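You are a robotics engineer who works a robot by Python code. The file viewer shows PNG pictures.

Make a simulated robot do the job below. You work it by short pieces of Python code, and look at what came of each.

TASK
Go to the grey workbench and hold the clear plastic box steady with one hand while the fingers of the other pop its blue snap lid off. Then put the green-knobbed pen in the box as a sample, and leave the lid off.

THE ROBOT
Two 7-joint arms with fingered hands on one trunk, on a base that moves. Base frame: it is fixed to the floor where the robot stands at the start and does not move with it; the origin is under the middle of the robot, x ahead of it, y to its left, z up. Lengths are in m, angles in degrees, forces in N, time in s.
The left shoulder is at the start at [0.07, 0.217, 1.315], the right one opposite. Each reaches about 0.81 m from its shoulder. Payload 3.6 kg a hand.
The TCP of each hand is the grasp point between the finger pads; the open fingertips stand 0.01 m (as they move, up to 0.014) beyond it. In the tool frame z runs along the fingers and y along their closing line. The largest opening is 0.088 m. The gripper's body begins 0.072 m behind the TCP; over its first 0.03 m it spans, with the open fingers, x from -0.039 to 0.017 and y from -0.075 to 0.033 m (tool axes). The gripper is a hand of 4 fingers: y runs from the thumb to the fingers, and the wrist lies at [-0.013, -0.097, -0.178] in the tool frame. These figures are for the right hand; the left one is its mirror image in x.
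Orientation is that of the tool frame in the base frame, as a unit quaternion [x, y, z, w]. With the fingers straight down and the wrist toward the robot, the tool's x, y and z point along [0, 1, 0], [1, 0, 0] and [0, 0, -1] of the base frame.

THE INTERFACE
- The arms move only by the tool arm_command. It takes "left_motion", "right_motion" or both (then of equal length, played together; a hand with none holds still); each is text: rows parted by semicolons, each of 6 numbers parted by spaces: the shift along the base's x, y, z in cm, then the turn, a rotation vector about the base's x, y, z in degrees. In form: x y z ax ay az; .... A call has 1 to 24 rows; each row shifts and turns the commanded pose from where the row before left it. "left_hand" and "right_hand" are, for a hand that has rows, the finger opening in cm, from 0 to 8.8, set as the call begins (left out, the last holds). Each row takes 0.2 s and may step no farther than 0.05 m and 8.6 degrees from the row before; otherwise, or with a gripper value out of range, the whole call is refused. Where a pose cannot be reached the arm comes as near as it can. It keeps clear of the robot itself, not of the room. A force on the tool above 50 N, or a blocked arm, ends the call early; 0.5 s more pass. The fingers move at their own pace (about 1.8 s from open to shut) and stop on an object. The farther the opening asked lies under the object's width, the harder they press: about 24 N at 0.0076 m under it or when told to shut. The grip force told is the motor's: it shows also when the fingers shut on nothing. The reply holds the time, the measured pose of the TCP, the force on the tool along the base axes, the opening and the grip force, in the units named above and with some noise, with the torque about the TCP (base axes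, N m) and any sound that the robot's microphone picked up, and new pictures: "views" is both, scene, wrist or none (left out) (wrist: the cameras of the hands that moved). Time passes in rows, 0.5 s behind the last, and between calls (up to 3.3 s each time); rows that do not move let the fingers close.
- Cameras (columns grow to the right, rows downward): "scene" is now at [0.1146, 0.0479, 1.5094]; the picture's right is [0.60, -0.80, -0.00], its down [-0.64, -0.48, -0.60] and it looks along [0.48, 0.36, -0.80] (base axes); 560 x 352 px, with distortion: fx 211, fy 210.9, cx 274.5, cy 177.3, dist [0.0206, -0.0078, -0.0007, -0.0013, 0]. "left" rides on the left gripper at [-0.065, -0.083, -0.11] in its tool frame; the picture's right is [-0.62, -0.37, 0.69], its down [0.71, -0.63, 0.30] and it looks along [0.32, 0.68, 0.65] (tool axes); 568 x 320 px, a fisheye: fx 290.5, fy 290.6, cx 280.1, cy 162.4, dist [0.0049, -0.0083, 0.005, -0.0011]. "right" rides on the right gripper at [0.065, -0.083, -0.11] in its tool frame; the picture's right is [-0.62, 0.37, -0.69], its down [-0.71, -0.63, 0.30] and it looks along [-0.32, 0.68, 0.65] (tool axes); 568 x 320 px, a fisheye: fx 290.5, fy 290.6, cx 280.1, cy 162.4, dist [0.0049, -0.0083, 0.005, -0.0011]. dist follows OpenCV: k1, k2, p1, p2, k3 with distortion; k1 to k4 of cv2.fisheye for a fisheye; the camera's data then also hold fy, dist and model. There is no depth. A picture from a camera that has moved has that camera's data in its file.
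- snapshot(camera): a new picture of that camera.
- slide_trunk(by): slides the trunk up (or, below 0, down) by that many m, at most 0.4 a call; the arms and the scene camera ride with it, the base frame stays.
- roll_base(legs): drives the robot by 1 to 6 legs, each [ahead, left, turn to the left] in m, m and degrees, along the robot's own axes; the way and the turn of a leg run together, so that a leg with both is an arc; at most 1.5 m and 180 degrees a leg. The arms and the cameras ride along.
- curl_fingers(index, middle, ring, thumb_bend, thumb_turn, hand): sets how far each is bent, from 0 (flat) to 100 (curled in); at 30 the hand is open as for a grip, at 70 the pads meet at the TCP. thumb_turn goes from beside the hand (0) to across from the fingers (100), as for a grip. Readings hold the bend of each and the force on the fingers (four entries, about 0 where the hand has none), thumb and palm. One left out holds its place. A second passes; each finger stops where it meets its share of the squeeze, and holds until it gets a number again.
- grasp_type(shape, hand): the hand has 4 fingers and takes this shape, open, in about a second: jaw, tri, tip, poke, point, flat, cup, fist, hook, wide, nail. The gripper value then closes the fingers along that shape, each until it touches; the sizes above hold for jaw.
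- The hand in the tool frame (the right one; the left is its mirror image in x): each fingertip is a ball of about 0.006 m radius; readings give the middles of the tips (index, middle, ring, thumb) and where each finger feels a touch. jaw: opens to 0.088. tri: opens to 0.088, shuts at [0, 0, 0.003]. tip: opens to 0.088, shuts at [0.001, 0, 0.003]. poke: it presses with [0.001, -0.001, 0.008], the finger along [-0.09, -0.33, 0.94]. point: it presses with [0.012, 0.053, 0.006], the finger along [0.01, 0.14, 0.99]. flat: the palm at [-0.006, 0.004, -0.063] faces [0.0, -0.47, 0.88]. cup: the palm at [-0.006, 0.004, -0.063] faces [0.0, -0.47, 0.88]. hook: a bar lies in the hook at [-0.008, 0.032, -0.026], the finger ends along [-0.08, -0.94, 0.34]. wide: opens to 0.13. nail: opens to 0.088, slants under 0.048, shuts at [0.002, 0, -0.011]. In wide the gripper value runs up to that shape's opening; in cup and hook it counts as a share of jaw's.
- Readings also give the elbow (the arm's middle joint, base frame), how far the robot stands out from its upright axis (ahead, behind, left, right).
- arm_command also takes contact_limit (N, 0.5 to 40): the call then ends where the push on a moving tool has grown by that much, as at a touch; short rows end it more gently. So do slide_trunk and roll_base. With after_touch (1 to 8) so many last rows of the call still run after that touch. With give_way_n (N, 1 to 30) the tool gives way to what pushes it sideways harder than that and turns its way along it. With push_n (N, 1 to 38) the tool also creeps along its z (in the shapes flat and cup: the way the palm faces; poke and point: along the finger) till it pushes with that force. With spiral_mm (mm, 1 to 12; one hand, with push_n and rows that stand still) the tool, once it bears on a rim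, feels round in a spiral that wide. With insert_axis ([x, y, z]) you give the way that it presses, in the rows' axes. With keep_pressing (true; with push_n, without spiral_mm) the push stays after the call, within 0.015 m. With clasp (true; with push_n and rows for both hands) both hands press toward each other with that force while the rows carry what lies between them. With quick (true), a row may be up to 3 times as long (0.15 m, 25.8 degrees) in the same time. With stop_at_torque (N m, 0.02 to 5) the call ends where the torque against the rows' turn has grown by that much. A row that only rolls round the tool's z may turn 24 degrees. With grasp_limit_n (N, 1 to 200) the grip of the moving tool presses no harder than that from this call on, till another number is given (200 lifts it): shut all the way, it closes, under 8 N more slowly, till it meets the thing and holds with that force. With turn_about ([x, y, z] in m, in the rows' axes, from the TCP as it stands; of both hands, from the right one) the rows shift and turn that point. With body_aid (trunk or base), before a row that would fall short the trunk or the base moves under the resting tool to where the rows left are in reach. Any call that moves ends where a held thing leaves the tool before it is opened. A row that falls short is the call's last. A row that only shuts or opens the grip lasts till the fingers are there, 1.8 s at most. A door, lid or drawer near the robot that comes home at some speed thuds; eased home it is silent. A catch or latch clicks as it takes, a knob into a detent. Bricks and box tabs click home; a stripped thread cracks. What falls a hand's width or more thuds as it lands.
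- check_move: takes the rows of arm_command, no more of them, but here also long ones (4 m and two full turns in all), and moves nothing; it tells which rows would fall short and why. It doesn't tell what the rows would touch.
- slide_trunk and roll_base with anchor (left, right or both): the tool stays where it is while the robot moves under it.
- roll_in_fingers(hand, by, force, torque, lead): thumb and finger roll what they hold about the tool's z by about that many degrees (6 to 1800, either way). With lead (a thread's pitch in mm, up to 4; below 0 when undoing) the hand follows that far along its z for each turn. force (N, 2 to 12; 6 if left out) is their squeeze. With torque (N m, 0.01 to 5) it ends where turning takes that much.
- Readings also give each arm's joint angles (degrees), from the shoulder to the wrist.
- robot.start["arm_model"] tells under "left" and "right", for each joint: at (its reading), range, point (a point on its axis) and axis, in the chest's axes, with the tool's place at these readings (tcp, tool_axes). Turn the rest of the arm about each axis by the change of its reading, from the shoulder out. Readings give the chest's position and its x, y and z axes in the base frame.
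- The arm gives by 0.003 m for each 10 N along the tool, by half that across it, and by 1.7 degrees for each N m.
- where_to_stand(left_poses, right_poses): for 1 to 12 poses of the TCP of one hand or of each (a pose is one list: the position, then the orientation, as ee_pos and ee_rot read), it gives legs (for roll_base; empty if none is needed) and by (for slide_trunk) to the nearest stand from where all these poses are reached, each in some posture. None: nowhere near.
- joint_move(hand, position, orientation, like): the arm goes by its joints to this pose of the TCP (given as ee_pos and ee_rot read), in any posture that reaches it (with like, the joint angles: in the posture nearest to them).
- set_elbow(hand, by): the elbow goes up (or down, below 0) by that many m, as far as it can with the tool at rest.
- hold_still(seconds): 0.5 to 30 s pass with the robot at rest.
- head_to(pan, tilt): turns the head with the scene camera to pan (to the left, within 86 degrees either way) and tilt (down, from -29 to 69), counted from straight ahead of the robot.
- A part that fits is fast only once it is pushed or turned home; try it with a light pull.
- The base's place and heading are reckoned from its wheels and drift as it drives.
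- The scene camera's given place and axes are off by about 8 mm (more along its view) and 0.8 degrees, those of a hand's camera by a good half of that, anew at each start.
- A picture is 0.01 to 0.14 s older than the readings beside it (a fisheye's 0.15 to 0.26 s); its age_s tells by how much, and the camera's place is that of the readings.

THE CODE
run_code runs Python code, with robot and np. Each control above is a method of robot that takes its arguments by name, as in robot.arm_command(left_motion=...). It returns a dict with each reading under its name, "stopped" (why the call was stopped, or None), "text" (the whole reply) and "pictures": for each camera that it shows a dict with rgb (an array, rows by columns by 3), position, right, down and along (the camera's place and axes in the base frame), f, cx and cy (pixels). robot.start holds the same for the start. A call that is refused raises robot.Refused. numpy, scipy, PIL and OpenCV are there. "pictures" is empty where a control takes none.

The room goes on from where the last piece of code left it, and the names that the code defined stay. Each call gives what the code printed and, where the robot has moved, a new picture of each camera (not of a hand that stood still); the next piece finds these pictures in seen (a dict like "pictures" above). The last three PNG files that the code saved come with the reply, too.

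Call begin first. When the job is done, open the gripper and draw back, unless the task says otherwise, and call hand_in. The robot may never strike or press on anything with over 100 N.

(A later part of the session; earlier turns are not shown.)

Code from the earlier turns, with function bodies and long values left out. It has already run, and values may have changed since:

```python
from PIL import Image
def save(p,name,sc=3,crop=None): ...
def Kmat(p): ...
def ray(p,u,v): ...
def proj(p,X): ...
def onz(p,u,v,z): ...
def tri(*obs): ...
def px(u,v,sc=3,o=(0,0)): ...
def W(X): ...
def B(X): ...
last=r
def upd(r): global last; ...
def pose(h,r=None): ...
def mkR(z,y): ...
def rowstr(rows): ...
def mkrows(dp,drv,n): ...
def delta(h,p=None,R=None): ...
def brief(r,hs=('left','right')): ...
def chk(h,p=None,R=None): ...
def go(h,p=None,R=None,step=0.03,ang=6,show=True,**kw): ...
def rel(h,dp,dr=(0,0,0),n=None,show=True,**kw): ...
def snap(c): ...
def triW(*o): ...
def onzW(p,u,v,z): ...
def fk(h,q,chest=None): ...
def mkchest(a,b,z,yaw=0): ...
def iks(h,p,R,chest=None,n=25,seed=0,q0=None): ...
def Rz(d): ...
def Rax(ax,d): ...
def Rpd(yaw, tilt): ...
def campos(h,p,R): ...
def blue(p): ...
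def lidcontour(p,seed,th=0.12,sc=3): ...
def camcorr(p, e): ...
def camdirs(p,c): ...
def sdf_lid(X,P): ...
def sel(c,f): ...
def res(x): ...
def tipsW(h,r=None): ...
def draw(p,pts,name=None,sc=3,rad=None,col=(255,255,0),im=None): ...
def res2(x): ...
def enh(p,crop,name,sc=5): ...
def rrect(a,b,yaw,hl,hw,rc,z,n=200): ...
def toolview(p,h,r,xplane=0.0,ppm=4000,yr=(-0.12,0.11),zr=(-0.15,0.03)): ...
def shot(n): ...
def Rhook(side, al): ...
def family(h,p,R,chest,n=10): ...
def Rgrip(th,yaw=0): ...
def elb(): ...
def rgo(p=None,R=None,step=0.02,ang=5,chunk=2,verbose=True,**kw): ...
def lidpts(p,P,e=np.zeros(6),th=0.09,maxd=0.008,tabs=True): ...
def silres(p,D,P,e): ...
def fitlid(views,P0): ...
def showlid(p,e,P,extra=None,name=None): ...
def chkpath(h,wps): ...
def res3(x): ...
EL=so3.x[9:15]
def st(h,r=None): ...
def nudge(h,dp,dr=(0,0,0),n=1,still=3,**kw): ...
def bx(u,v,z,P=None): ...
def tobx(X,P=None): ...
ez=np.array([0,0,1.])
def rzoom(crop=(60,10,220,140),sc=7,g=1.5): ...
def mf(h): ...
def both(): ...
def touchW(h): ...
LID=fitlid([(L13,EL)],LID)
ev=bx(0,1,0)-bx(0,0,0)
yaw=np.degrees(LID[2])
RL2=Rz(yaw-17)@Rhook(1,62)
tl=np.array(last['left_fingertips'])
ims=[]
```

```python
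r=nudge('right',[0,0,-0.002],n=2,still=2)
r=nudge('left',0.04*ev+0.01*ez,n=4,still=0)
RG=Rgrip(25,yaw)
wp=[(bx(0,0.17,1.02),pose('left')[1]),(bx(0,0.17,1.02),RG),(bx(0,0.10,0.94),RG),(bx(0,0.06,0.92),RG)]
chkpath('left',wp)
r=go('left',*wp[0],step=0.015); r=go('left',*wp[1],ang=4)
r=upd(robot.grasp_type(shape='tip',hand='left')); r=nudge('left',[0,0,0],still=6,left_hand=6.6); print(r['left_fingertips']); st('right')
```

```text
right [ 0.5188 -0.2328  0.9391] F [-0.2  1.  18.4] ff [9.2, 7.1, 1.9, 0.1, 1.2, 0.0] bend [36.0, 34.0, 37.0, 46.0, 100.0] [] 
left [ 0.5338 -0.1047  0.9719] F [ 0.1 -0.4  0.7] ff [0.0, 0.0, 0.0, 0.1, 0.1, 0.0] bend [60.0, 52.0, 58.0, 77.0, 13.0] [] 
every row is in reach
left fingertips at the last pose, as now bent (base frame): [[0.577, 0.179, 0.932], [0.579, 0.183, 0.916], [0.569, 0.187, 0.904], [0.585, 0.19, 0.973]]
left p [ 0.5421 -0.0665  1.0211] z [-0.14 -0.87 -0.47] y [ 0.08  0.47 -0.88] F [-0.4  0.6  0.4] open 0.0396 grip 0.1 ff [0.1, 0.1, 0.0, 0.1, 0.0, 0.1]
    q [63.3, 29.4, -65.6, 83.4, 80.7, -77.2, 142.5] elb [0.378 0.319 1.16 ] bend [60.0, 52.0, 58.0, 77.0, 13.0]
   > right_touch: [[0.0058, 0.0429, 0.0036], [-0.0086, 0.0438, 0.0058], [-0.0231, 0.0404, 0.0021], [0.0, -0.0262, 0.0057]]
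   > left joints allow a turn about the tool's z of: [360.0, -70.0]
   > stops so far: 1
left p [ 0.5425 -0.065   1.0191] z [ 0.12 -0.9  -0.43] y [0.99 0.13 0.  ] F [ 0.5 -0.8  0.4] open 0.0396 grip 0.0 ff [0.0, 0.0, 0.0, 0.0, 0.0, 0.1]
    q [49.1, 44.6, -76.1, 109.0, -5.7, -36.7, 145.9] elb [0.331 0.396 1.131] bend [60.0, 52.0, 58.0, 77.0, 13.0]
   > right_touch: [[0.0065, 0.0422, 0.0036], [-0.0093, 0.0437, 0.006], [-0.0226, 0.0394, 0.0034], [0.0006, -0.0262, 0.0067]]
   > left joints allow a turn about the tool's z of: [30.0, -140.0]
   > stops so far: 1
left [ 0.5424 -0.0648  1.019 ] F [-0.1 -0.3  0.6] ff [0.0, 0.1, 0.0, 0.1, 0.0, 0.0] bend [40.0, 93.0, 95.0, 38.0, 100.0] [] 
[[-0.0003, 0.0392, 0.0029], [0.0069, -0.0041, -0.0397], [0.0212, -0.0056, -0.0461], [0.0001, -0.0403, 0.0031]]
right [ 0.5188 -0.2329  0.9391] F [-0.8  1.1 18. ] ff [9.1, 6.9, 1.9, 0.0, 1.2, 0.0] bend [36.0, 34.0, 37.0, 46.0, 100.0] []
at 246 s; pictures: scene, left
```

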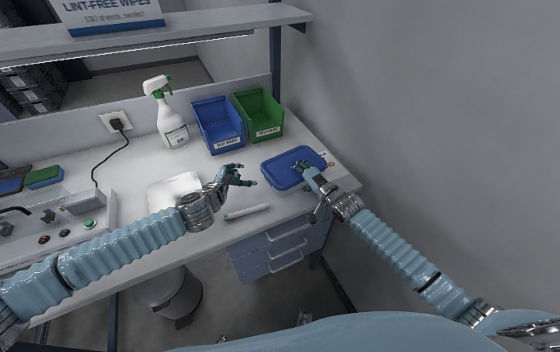

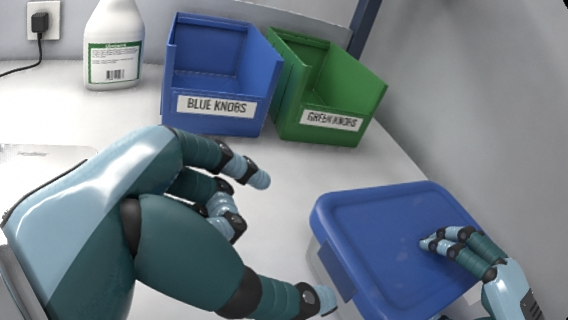

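```python
Lx=snap('left'); LID=fitlid([(Lx,EL)],LID); yaw=np.degrees(LID[2]); ev=bx(0,1,0)-bx(0,0,0); eu=bx(1,0,0)-bx(0,0,0)
RG=Rax(ev,-2)@Rgrip(24,yaw); print(RG)
tc=np.array([0,0,0.003])
r=go('left',bx(0,0.135,0.955)-RG@tc,RG,step=0.01,show=False); st('left')
r=go('left',bx(0,0.112,0.940)-RG@tc,RG,step=0.005,show=False); st('left'); print(tobx(tipsW('left'))[[0,3]])
Lx=snap('left'); showlid(Lx,EL,LID,tipsW('left')[[0,3]],'a.png'); Image.fromarray(rzoom()).save('b.png')
```

```text
lid [ 0.5637 -0.2331  0.1555] rms mm 1.673511722044836 103
[[-0.0315  0.9873  0.1555]
 [ 0.4068  0.1547 -0.9003]
 [-0.913   0.0349 -0.4065]]
left [ 0.5412 -0.0974  0.9544] F [ 0.1  0.3 -0.4] ff [0.1, 0.1, 0.0, 0.0, 0.1, 0.1] bend [40.0, 93.0, 95.0, 38.0, 100.0] [] 
left [ 0.5447 -0.1185  0.9413] F [-0.2 -0.5  0.8] ff [0.1, 0.1, 0.1, 0.0, 0.0, 0.1] bend [40.0, 93.0, 95.0, 38.0, 100.0] [] 
[[ 0.0382  0.1133  0.9417]
 [-0.0412  0.1136  0.9386]]
at 252 s; pictures: scene, left, a.png, b.png
```

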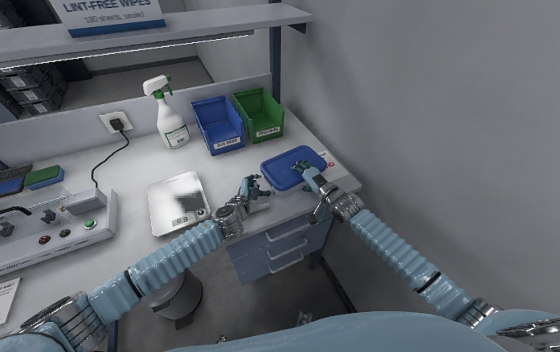

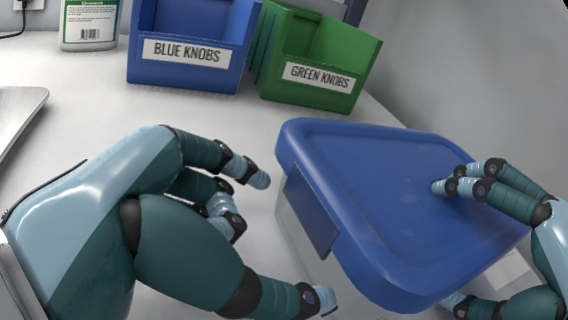

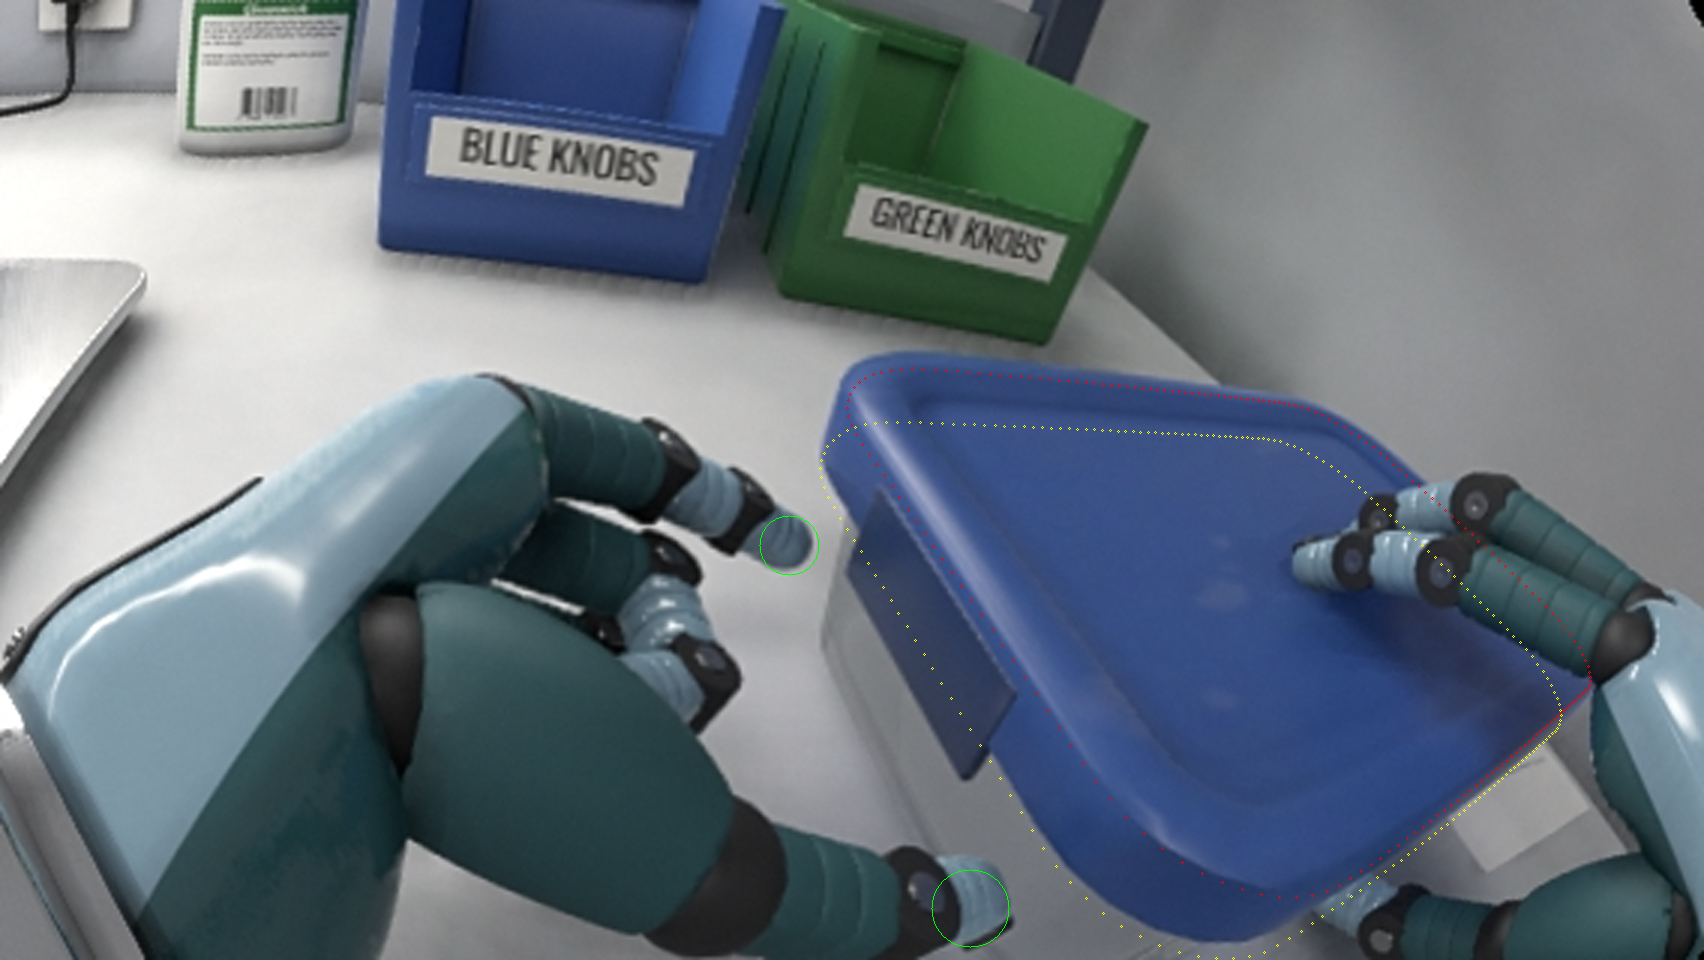

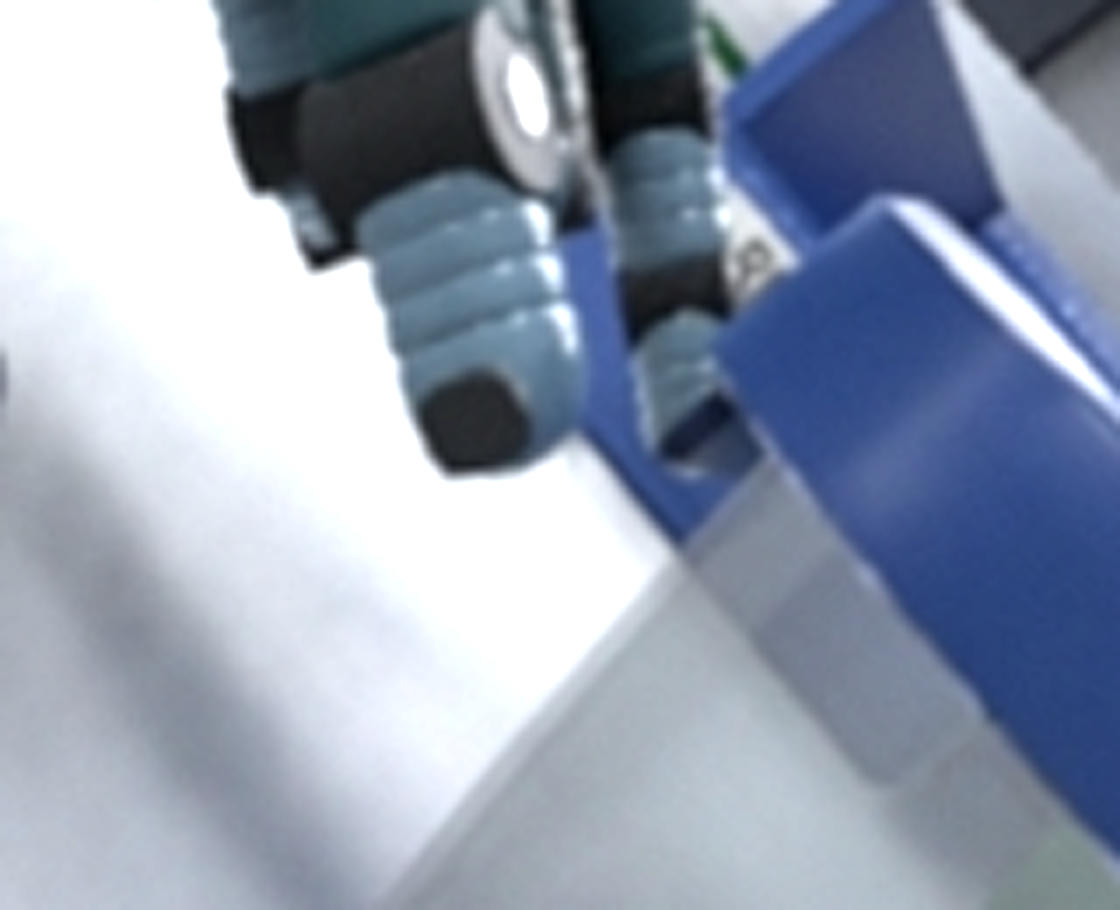

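```python
def both():
    t=tobx(tipsW('left')); print('   L F',mf('left').round(1),'R F',mf('right').round(1),'Rff',last['right_finger forces'],'idx',t[0],'thumb',t[3])
r=nudge('left',-0.006*ev,n=3,still=2); both()
for i in range(10):
    r=nudge('left',-0.001*ev,still=2); both()
    if max(r['left_finger forces'])>0.8: break
print(touchW('left')); Image.fromarray(rzoom()).save('b.png'); Lx=snap('left'); save(Lx,'a.png',5,(200,120,420,320))
```

```text
left [ 0.5458 -0.1246  0.9426] F [-1.2  0.3  0.3] ff [0.0, 0.0, 0.1, 0.0, 0.0, 0.0] bend [40.0, 93.0, 95.0, 38.0, 100.0] [] 
   L F [ 0.1 -0.1 -0.1] R F [-0.5  0.5 18.3] Rff [9.1, 6.9, 1.8, 0.0, 1.2, 0.0] idx [0.0383 0.1071 0.943 ] thumb [-0.0411  0.1073  0.9399]
left [ 0.5455 -0.1257  0.9427] F [0.2 0.6 1.2] ff [0.0, 0.1, 0.0, 0.1, 0.0, 0.0] bend [40.0, 93.0, 95.0, 38.0, 100.0] [] 
   L F [ 0.5 -0.2  0.3] R F [-0.2  0.4 17.7] Rff [9.2, 6.9, 2.0, 0.0, 1.1, 0.0] idx [0.0379 0.106  0.9431] thumb [-0.0416  0.1063  0.94  ]
left [ 0.5469 -0.1276  0.9429] F [0.2 1.2 0.2] ff [0.0, 0.1, 0.0, 0.0, 0.1, 0.1] bend [40.0, 93.0, 95.0, 38.0, 100.0] [] 
   L F [-0.   0.2 -0.6] R F [-0.7  1.2 17.8] Rff [9.2, 6.9, 1.9, 0.1, 1.1, 0.0] idx [0.0389 0.104  0.9433] thumb [-0.0405  0.1043  0.9402]
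left [ 0.5461 -0.1272  0.9428] F [0.6 0.3 0.3] ff [0.1, 0.1, 0.0, 0.0, 0.0, 0.1] bend [40.0, 93.0, 95.0, 38.0, 100.0] [] 
   L F [-0.2  0.2 -0. ] R F [-1.   0.4 17.9] Rff [9.1, 6.9, 1.9, 0.0, 1.1, 0.0] idx [0.0382 0.1044 0.9432] thumb [-0.0412  0.1047  0.9401]
left [ 0.5465 -0.1286  0.9425] F [ 0.8 -0.8  0.3] ff [0.1, 0.0, 0.0, 0.0, 0.0, 0.1] bend [40.0, 93.0, 95.0, 38.0, 100.0] [] 
   L F [ 0.7 -0.4  0.3] R F [-0.4  1.  17.8] Rff [9.1, 6.9, 1.9, 0.0, 1.1, 0.0] idx [0.0384 0.103  0.9429] thumb [-0.041   0.1032  0.9398]
left [ 0.5468 -0.1312  0.9419] F [0.1 0.4 0.6] ff [0.0, 0.1, 0.1, 0.1, 0.0, 0.0] bend [40.0, 93.0, 95.0, 38.0, 100.0] [] 
   L F [-0.3 -0.2 -0.1] R F [-0.4  0.7 17.9] Rff [9.1, 6.9, 1.9, 0.0, 1.2, 0.0] idx [0.0383 0.1004 0.9423] thumb [-0.0412  0.1007  0.9392]
left [ 0.5478 -0.1313  0.9421] F [0.3 0.8 0.8] ff [0.0, 0.0, 0.0, 0.0, 0.1, 0.1] bend [40.0, 93.0, 95.0, 38.0, 100.0] [] 
   L F [-0.5 -0.3 -0.3] R F [-0.3  1.1 18.1] Rff [9.1, 6.8, 1.9, 0.0, 1.1, 0.1] idx [0.0393 0.1002 0.9425] thumb [-0.0402  0.1005  0.9394]
left [ 0.5484 -0.13    0.9423] F [ 0.1  2.3 -0.5] ff [2.1, 0.1, 0.1, 0.0, 1.1, 0.0] bend [42.0, 95.0, 97.0, 38.0, 100.0] [] 
   L F [ 0.2  1.5 -0.1] R F [-0.5  0.3 17.8] Rff [9.0, 6.7, 1.9, 0.0, 1.2, 0.0] idx [0.0356 0.1009 0.9408] thumb [-0.0345  0.1008  0.9381]
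[(array([0.0398, 0.0943, 0.9413]), array([ 0.0042, -0.0065,  0.0005])), None, None, (array([-0.035 ,  0.0958,  0.9395]), array([-0.0005, -0.005 ,  0.0014]))]
at 261 s; pictures: scene, left, b.png, a.png
```

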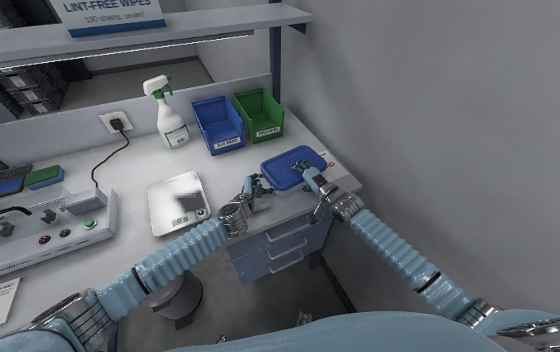

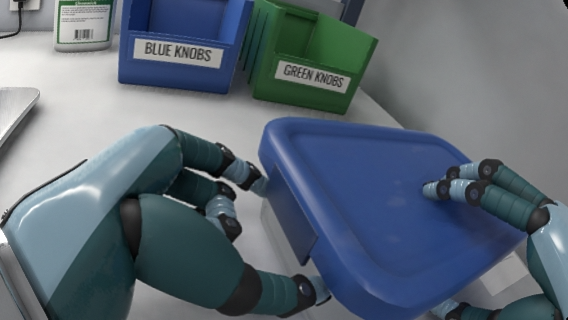

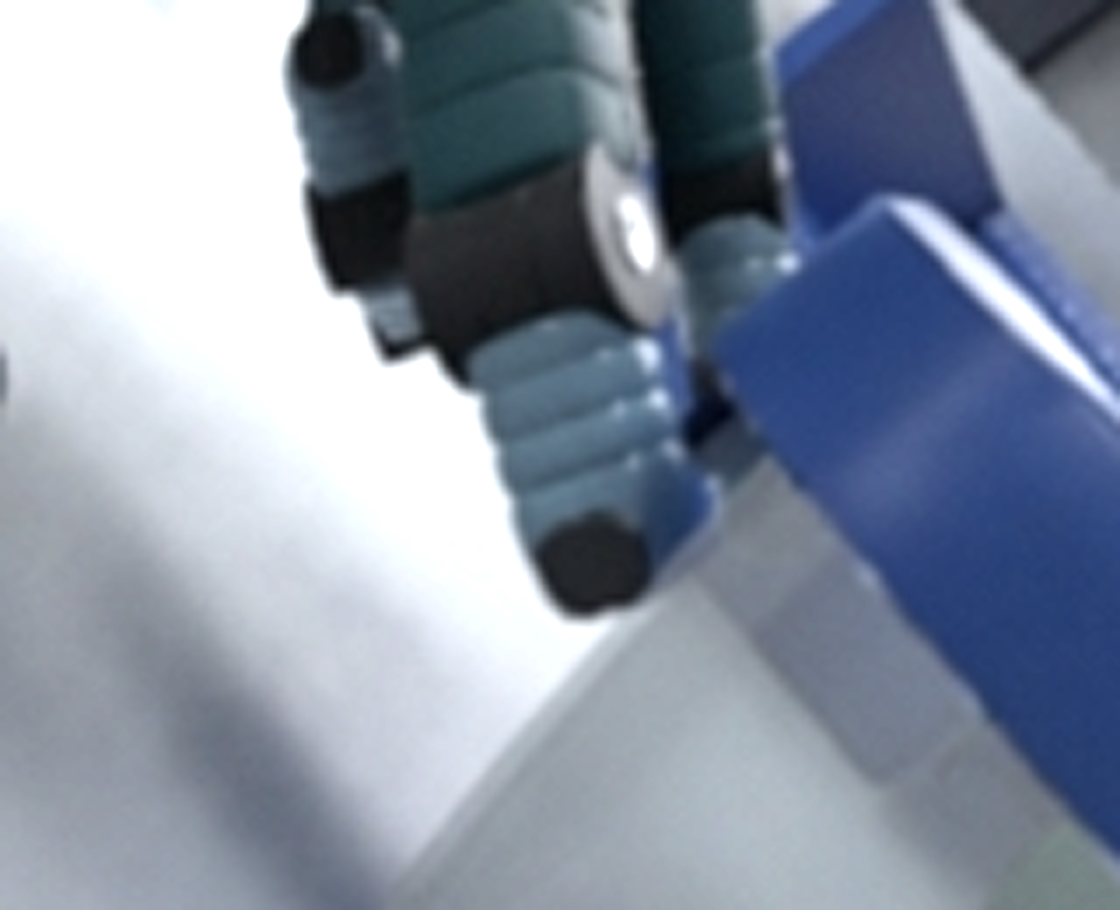

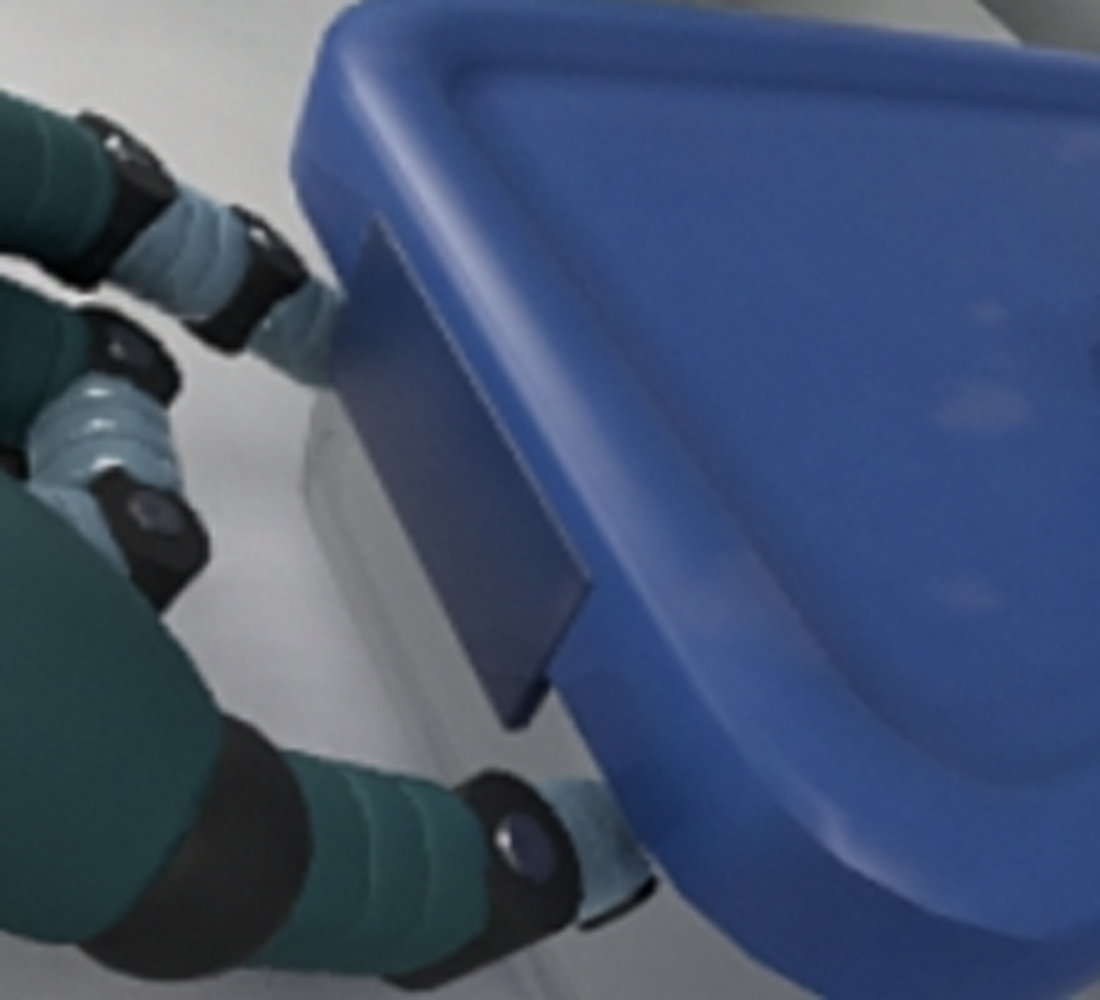

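```python
r=nudge('left',0.0012*ev+0.0015*ez,still=2); both()
r=nudge('left',[0,0,0],still=8,left_hand=4.2,grasp_limit_n=15); both(); print(touchW('left'),r['left_opening'],r['left_grip_force'])
save(snap('left'),'a.png',5,(200,120,420,320))
if 0.044<r['left_opening']<0.056:
  for i in range(7):
    r=nudge('left',0.002*ev,still=2); both()
    if mf('left')[1]<-7.5 or r['left_finger forces'][0]<1: break
  print(touchW('left'))
  save(snap('left'),'b.png',5,(200,120,420,320))
```

```text
left [ 0.5479 -0.1324  0.9433] F [-0.   2.9 -0.9] ff [2.6, 0.0, 0.0, 0.1, 0.3, 0.1] bend [45.0, 94.0, 96.0, 45.0, 100.0] [] 
   L F [0.2 1.6 0.3] R F [-0.5  0.2 18. ] Rff [9.2, 6.8, 1.8, 0.0, 1.1, 0.1] idx [0.0335 0.0993 0.9437] thumb [-0.0338  0.0998  0.9415]
left [ 0.549  -0.1298  0.9416] F [ 1.2  3.3 -3.5] ff [3.5, 0.0, 0.0, 0.0, 2.3, 0.1] bend [53.0, 94.0, 96.0, 53.0, 100.0] [] 
   L F [ 2.   2.7 -3. ] R F [-2.6 -0.9 18.5] Rff [10.2, 6.5, 1.6, 0.0, 1.8, 0.1] idx [0.0254 0.102  0.9398] thumb [-0.022   0.1046  0.9374]
[(array([0.0254, 0.0972, 0.9413]), array([ 0.0001, -0.0048,  0.0015])), None, None, (array([-0.0222,  0.1024,  0.9424]), array([-0.0002, -0.0022,  0.0049]))] 0.0371 0.1
at 266 s; pictures: scene, left, a.png
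```

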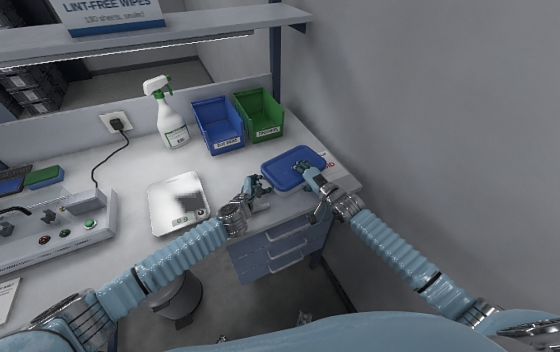

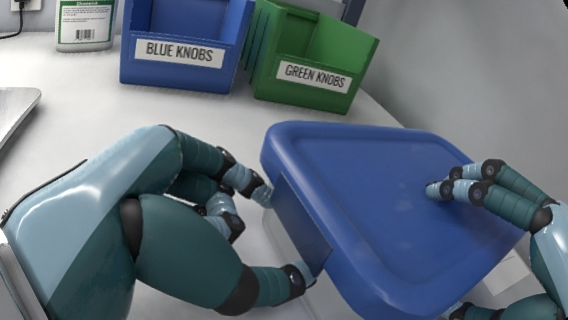

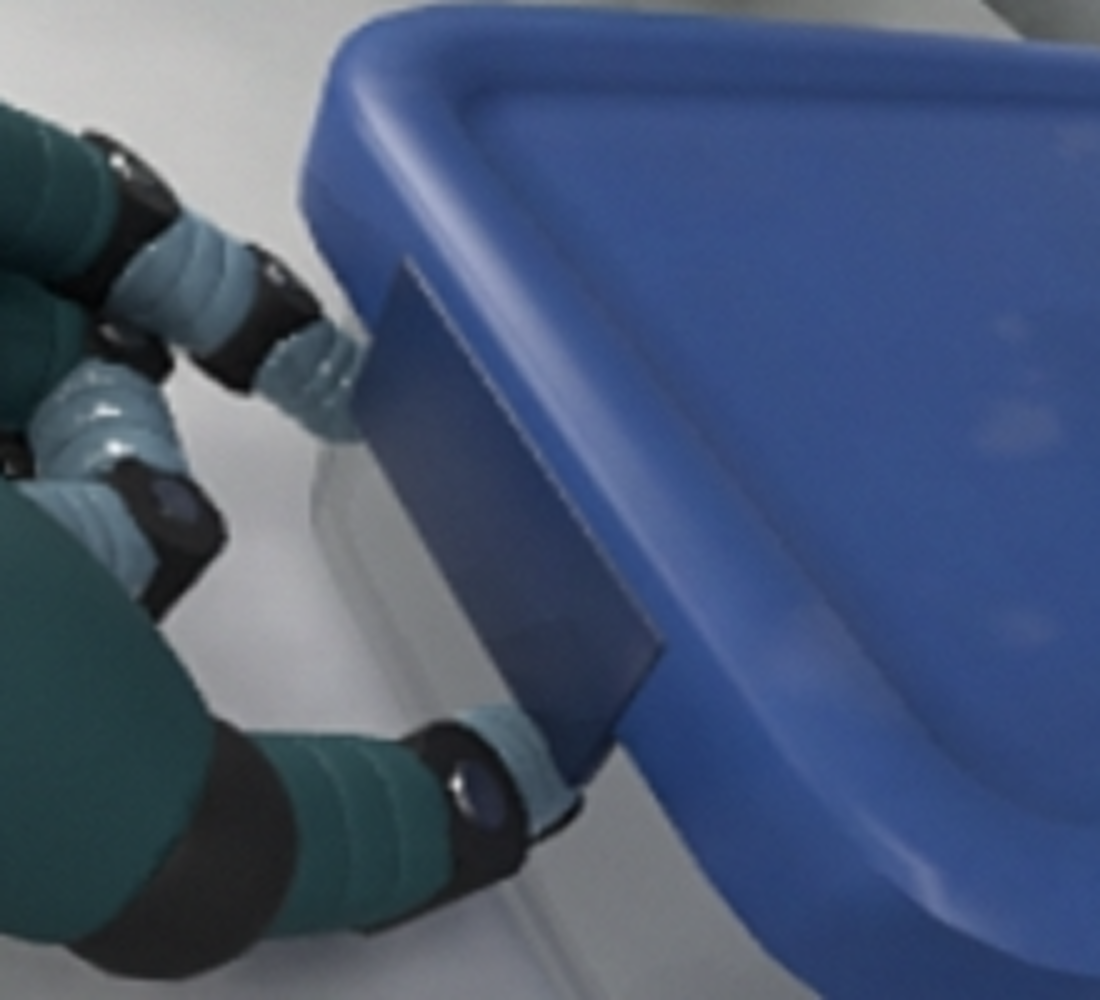

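```python
r=nudge('left',0.002*ev-0.001*ez,still=7,left_hand=6.4); both()
for i in range(8):
    r=nudge('left',0.001*ez,still=2); both()
    if mf('left')[2]<-2: break
print(touchW('left'))
Image.fromarray(rzoom()).save('b.png')
```

```text
left [ 0.5472 -0.1289  0.9424] F [ 0.1  0.3 -0.1] ff [0.0, 0.0, 0.1, 0.1, 0.1, 0.0] bend [40.0, 93.0, 95.0, 40.0, 100.0] [] 
   L F [-0.1  0.4 -0.1] R F [-1.7 -0.7 18. ] Rff [10.0, 6.5, 1.5, 0.1, 1.4, 0.1] idx [0.0379 0.1029 0.9427] thumb [-0.0391  0.104   0.9408]
left [ 0.5468 -0.1284  0.9431] F [ 0.1 -0.8 -0.4] ff [0.1, 0.0, 0.0, 0.1, 0.0, 0.0] bend [40.0, 93.0, 95.0, 40.0, 100.0] [] 
   L F [ 0.2  0.1 -0.1] R F [-1.9 -0.6 18. ] Rff [10.1, 6.5, 1.4, 0.1, 1.4, 0.1] idx [0.0375 0.1034 0.9434] thumb [-0.0395  0.1045  0.9414]
left [ 0.5482 -0.1291  0.945 ] F [ 0.1 -0.6  0.2] ff [0.0, 0.1, 0.0, 0.0, 0.0, 0.1] bend [40.0, 93.0, 95.0, 40.0, 100.0] [] 
   L F [ 0.3 -0.2  0.1] R F [-1.7 -0.7 17.8] Rff [10.1, 6.3, 1.5, 0.1, 1.4, 0.0] idx [0.0388 0.1025 0.9453] thumb [-0.0382  0.1036  0.9433]
left [ 0.5475 -0.1287  0.946 ] F [-0.4  0.4  0.3] ff [0.1, 0.1, 0.0, 0.1, 0.1, 0.0] bend [40.0, 93.0, 95.0, 40.0, 100.0] [] 
   L F [ 0.2  0.3 -0.2] R F [-1.7 -1.1 18.2] Rff [10.2, 6.4, 1.4, 0.1, 1.4, 0.0] idx [0.0381 0.1031 0.9463] thumb [-0.0388  0.1042  0.9443]
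left [ 0.5466 -0.1295  0.9464] F [-0.4 -0.7 -0.4] ff [0.2, 0.1, 0.0, 0.0, 0.1, 0.0] bend [40.0, 93.0, 95.0, 40.0, 100.0] [] 
   L F [0.3 0.2 0.1] R F [-2.1 -1.1 18. ] Rff [10.0, 6.4, 1.4, 0.1, 1.2, 0.0] idx [0.0371 0.1024 0.9467] thumb [-0.0399  0.1035  0.9447]
left [ 0.5476 -0.1278  0.947 ] F [ 0.1  1.1 -1.1] ff [1.0, 0.1, 0.1, 0.0, 0.0, 0.0] bend [40.0, 93.0, 95.0, 40.0, 100.0] [] 
   L F [ 0.3  0.5 -1. ] R F [-2.1 -0.6 18.4] Rff [10.1, 6.4, 1.5, 0.1, 1.4, 0.0] idx [0.0384 0.1039 0.9473] thumb [-0.0386  0.105   0.9454]
left [ 0.5476 -0.1274  0.9471] F [ 0.4 -0.  -2. ] ff [1.8, 0.0, 0.0, 0.0, 0.1, 0.0] bend [40.0, 93.0, 95.0, 40.0, 100.0] [] 
   L F [ 0.1  0.5 -1.4] R F [-2.  -0.9 18.2] Rff [10.1, 6.5, 1.5, 0.0, 1.5, 0.0] idx [0.0378 0.1033 0.9471] thumb [-0.0386  0.1054  0.9455]
left [ 0.5482 -0.1295  0.9492] F [ 0.3 -0.2 -2.5] ff [2.8, 0.0, 0.1, 0.1, 0.1, 0.1] bend [41.0, 93.0, 95.0, 40.0, 100.0] [] 
   L F [ 0.8  0.5 -2.3] R F [-3.1 -0.6 18.6] Rff [10.1, 6.6, 1.5, 0.0, 1.5, 0.0] idx [0.0387 0.102  0.9492] thumb [-0.0382  0.1033  0.9478]
[(array([0.0374, 0.1027, 0.9543]), array([-0.0013,  0.0007,  0.0052])), None, None, None]
at 276 s; pictures: scene, left, b.png
```

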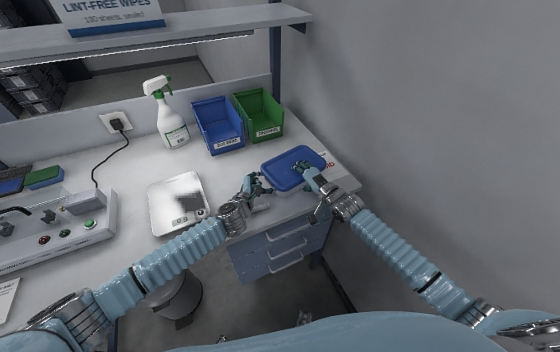

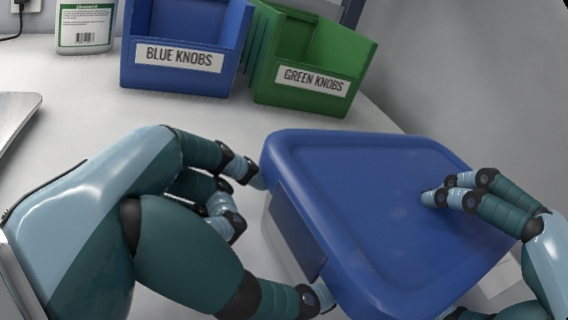

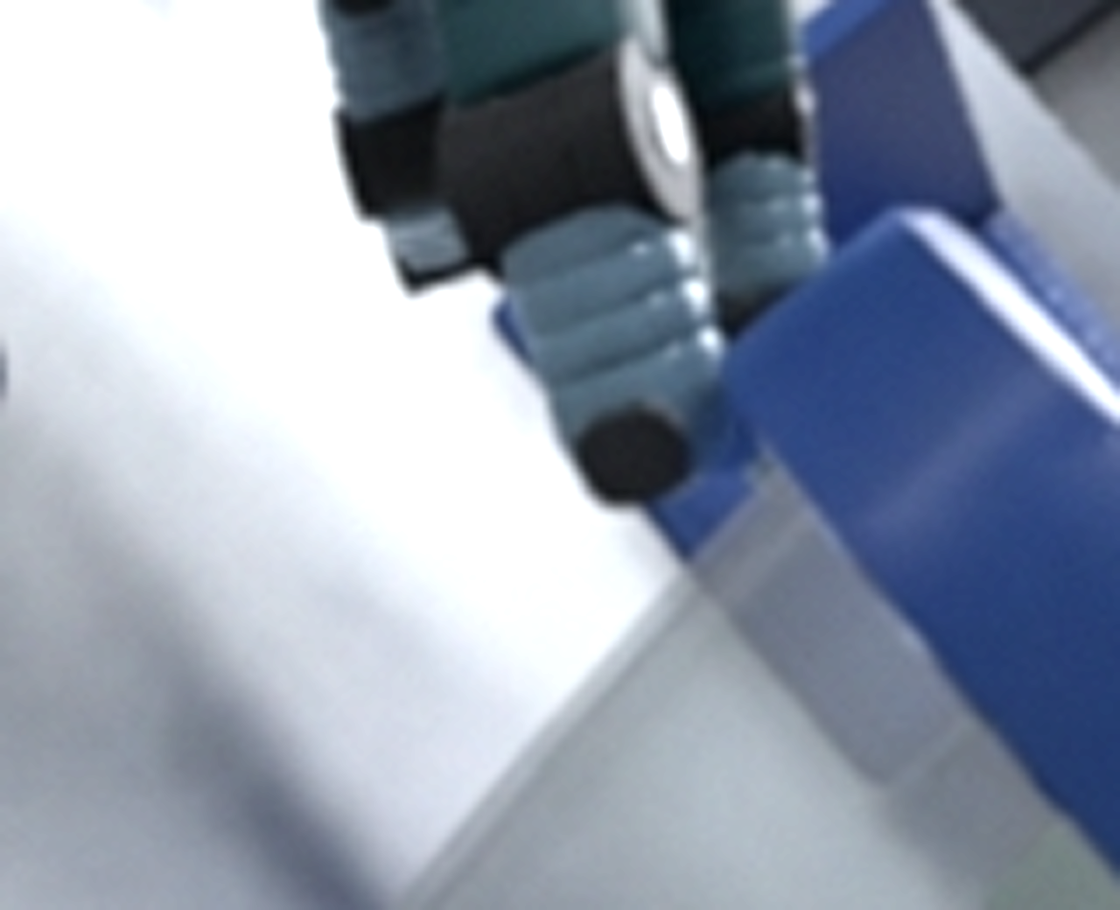

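```python
r=nudge('left',-0.0015*ev-0.002*ez,still=2); both()
r=nudge('left',[0,0,0],still=8,left_hand=4.0,grasp_limit_n=15); both(); print(touchW('left'),r['left_opening'],r['left_grip_force'])
save(snap('left'),'a.png',5,(200,120,420,320))
if r['left_grip_force']>6:
  for i in range(7):
    r=nudge('left',0.002*ev,still=2); both()
    if mf('left')[1]<-7.5 or r['left_finger forces'][0]<1: break
  print(touchW('left'))
  save(snap('left'),'b.png',5,(200,120,420,320))
```

```text
left [ 0.5476 -0.1299  0.9462] F [ 0.8  2.9 -1.4] ff [2.3, 0.0, 0.0, 0.0, 0.1, 0.1] bend [41.0, 93.0, 95.0, 40.0, 100.0] [] 
   L F [ 0.3  1.6 -2. ] R F [-1.6 -0.9 18.2] Rff [10.0, 6.4, 1.6, 0.1, 1.4, 0.1] idx [0.038  0.1018 0.9462] thumb [-0.0389  0.1028  0.9447]
left [ 0.5468 -0.1294  0.9474] F [-3.2  2.3 -0.4] ff [11.9, 0.0, 0.0, 0.0, 10.4, 0.0] bend [50.0, 100.0, 100.0, 50.0, 100.0] [] 
   L F [-1.9  2.1 -0.3] R F [-0.9 -0.8 17.8] Rff [9.6, 6.6, 1.7, 0.0, 1.0, 0.1] idx [0.0263 0.1025 0.9458] thumb [-0.0308  0.1023  0.9447]
[(array([0.0253, 0.101 , 0.9466]), array([-0.0009, -0.0015,  0.0008])), None, None, (array([-0.0272,  0.1032,  0.9464]), array([0.0036, 0.0009, 0.0017]))] 0.043 10.6
left [ 0.5469 -0.1292  0.9476] F [-2.4  1.2  0.5] ff [10.1, 0.0, 0.0, 0.0, 10.5, 0.0] bend [50.0, 100.0, 100.0, 50.0, 100.0] [] 
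   L F [-2.5  0.8 -0.2] R F [ 0.1 -0.7 17.2] Rff [9.6, 6.5, 1.3, 0.0, 1.1, 0.0] idx [0.0263 0.1027 0.946 ] thumb [-0.0308  0.1025  0.9449]
left [ 0.5472 -0.1289  0.9487] F [-2.  -2.   0.8] ff [8.5, 0.0, 0.0, 0.1, 10.3, 0.1] bend [50.0, 100.0, 100.0, 50.0, 100.0] [] 
   L F [-1.6 -1.9 -0.2] R F [-0.1  0.1 17.6] Rff [9.4, 6.2, 1.8, 0.0, 0.8, 0.0] idx [0.0267 0.103  0.9471] thumb [-0.0304  0.1029  0.946 ]
left [ 0.5474 -0.1287  0.9478] F [-0.5 -3.5 -0.1] ff [8.6, 0.0, 0.0, 0.0, 9.3, 0.0] bend [50.0, 100.0, 100.0, 50.0, 100.0] [] 
   L F [-1.1 -3.   0. ] R F [ 0.2  0.6 17.1] Rff [9.6, 6.7, 1.4, 0.0, 0.7, 0.0] idx [0.0269 0.1015 0.9466] thumb [-0.0302  0.103   0.9451]
left [ 0.5475 -0.1221  0.9484] F [-1.5  2.3  0.5] ff [2.9, 0.0, 0.1, 0.0, 2.0, 0.1] bend [55.0, 98.0, 100.0, 54.0, 100.0] [] 
   L F [-1.3  1.7 -0.1] R F [ 0.7 -0.8 16.9] Rff [9.3, 6.4, 1.3, 0.0, 0.7, 0.1] idx [0.0211 0.109  0.9483] thumb [-0.0235  0.1103  0.9451]
left [ 0.5477 -0.1204  0.9474] F [ 0.6  0.3 -0.9] ff [0.1, 0.1, 0.0, 0.0, 0.0, 0.0] bend [52.0, 93.0, 95.0, 52.0, 100.0] [] stopped in row 3 (left hand): the held thing left the tool; the commanded pose is now the measured one
   L F [-0.2  0.2  0. ] R F [ 0.4 -0.1 16.8] Rff [4.6, 2.3, 0.1, 0.0, 1.9, 0.1] idx [0.0272 0.1114 0.9463] thumb [-0.0246  0.1108  0.9453]
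[]
at 287 s; pictures: scene, right, left, a.png, b.png
```

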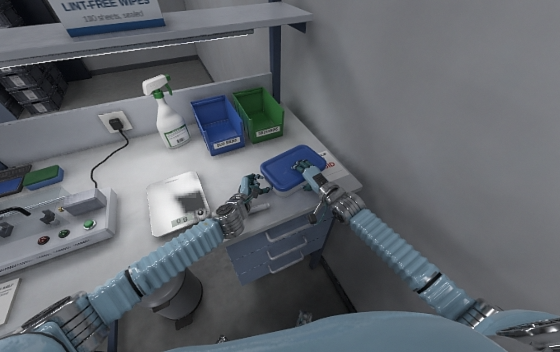

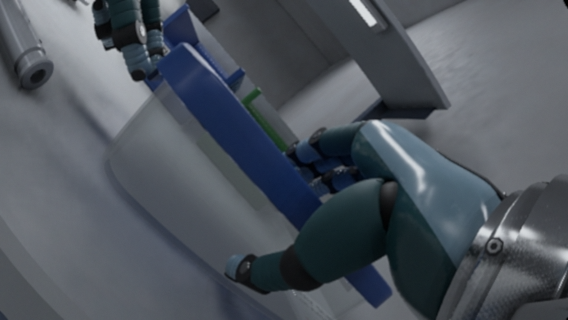

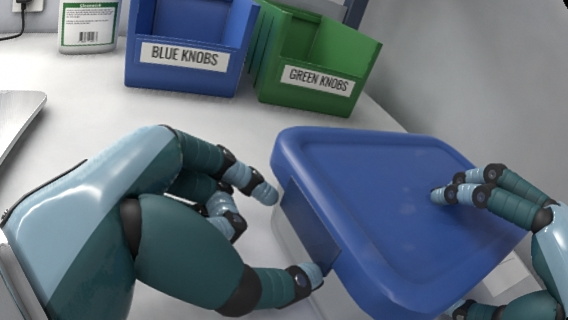

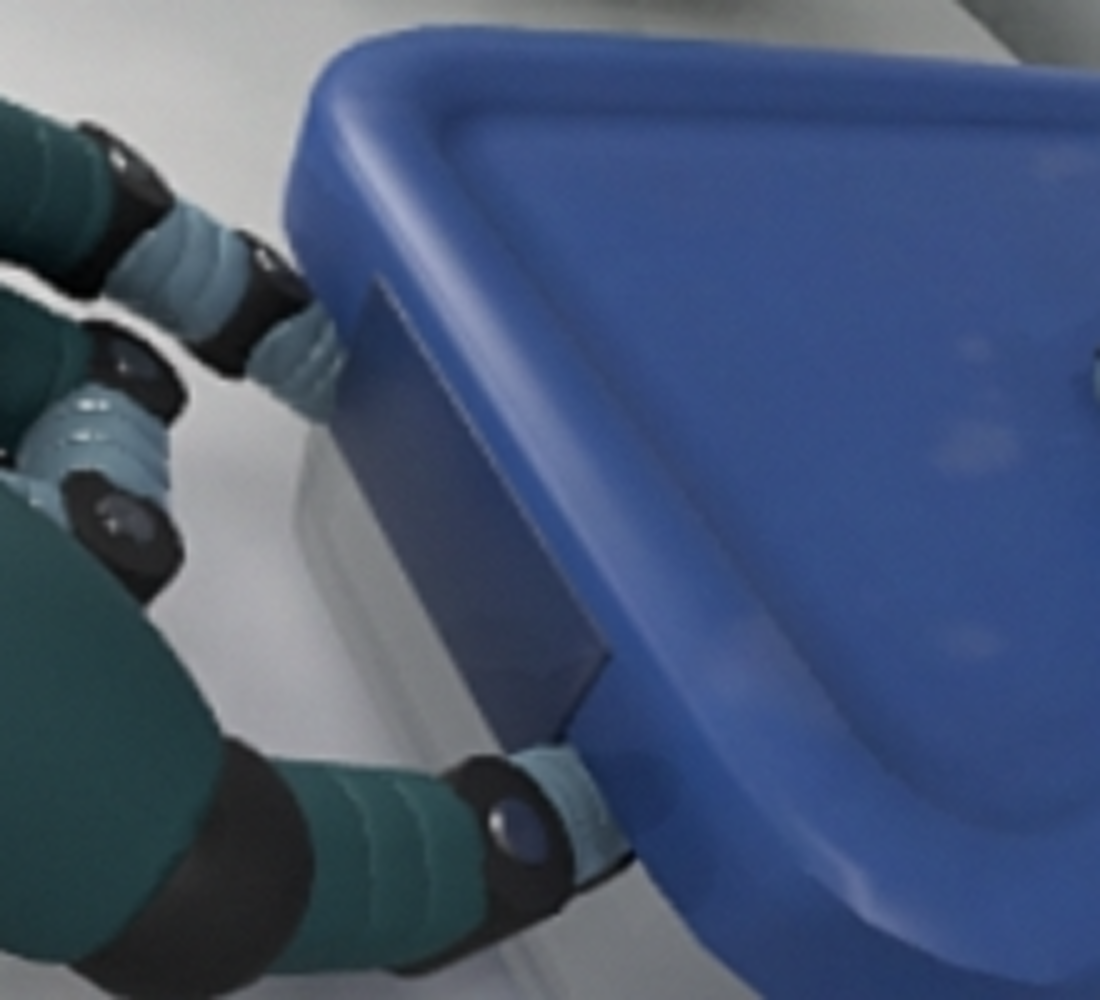

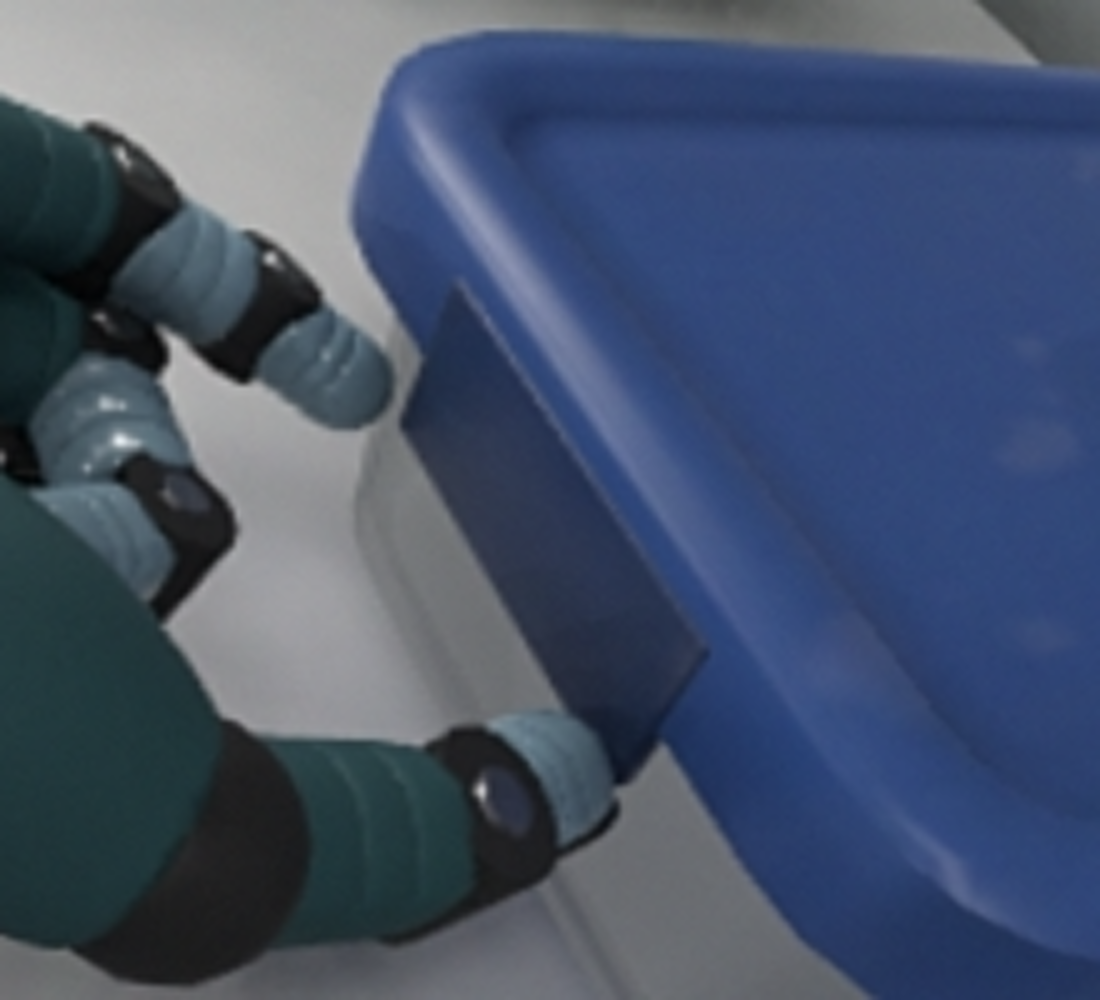

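```python
r=nudge('left',0.06*ev+0.05*ez,n=6,still=0,grasp_limit_n=200)
r=upd(robot.grasp_type(shape='wide',hand='left')); ims=[]; WT={}
for op in(13,12,11,10):
    r=nudge('left',[0,0,0],still=8,left_hand=op); p=camcorr(snap('left'),EL); WT[op]=np.array(r['left_fingertips']); print(op,r['left_opening'],r['left_fingertips'])
    ims.append(toolview(p,'left',r,xplane=-0.007,zr=(-0.1,0.02),yr=(-0.1,0.1)))
Image.fromarray(np.vstack([np.hstack(ims[:2]),np.hstack(ims[2:])])).save('a.png'); st('right')
```

```text
left [ 0.5362 -0.0619  0.9973] F [-0.   0.1  1. ] ff [0.1, 0.0, 0.1, 0.1, 0.1, 0.0] bend [52.0, 93.0, 95.0, 52.0, 100.0] [] 
left [ 0.5385 -0.0622  0.9963] F [-0.4  0.   0.1] ff [0.0, 0.1, 0.0, 0.1, 0.0, 0.0] bend [13.0, 15.0, 12.0, 0.0, 100.0] [] 
13 0.1291 [[-0.0059, 0.0701, -0.0114], [0.0093, 0.0711, -0.0114], [0.0233, 0.0708, -0.0137], [0.0003, -0.0694, -0.0126]]
left [ 0.5384 -0.0622  0.9963] F [-0.7 -0.2  0.4] ff [0.0, 0.0, 0.0, 0.0, 0.0, 0.1] bend [18.0, 19.0, 17.0, 0.0, 100.0] [] 
12 0.1211 [[-0.0047, 0.0652, -0.0077], [0.0094, 0.067, -0.0075], [0.0232, 0.0662, -0.0102], [0.0006, -0.0666, -0.0094]]
left [ 0.5384 -0.0622  0.9963] F [ 0.1  0.4 -0.5] ff [0.0, 0.0, 0.1, 0.0, 0.0, 0.0] bend [23.0, 23.0, 21.0, 0.0, 100.0] [] 
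11 0.1102 [[-0.0046, 0.0599, -0.0038], [0.0089, 0.061, -0.0027], [0.0223, 0.0611, -0.0071], [0.0003, -0.0615, -0.0042]]
left [ 0.5384 -0.0622  0.9963] F [-0.2 -0.7 -0.8] ff [0.1, 0.0, 0.0, 0.0, 0.1, 0.0] bend [27.0, 26.0, 26.0, 6.0, 98.0] [] 
10 0.1002 [[-0.0042, 0.0557, -0.0016], [0.0087, 0.0561, -0.0001], [0.0236, 0.0559, -0.003], [-0.0003, -0.0566, -0.0021]]
right [ 0.5214 -0.2337  0.9426] F [0.9 0.1 5.9] ff [4.1, 2.4, 1.2, 0.0, 2.2, 0.0] bend [38.0, 38.0, 40.0, 46.0, 100.0] []
at 304 s; pictures: scene, left, a.png
```

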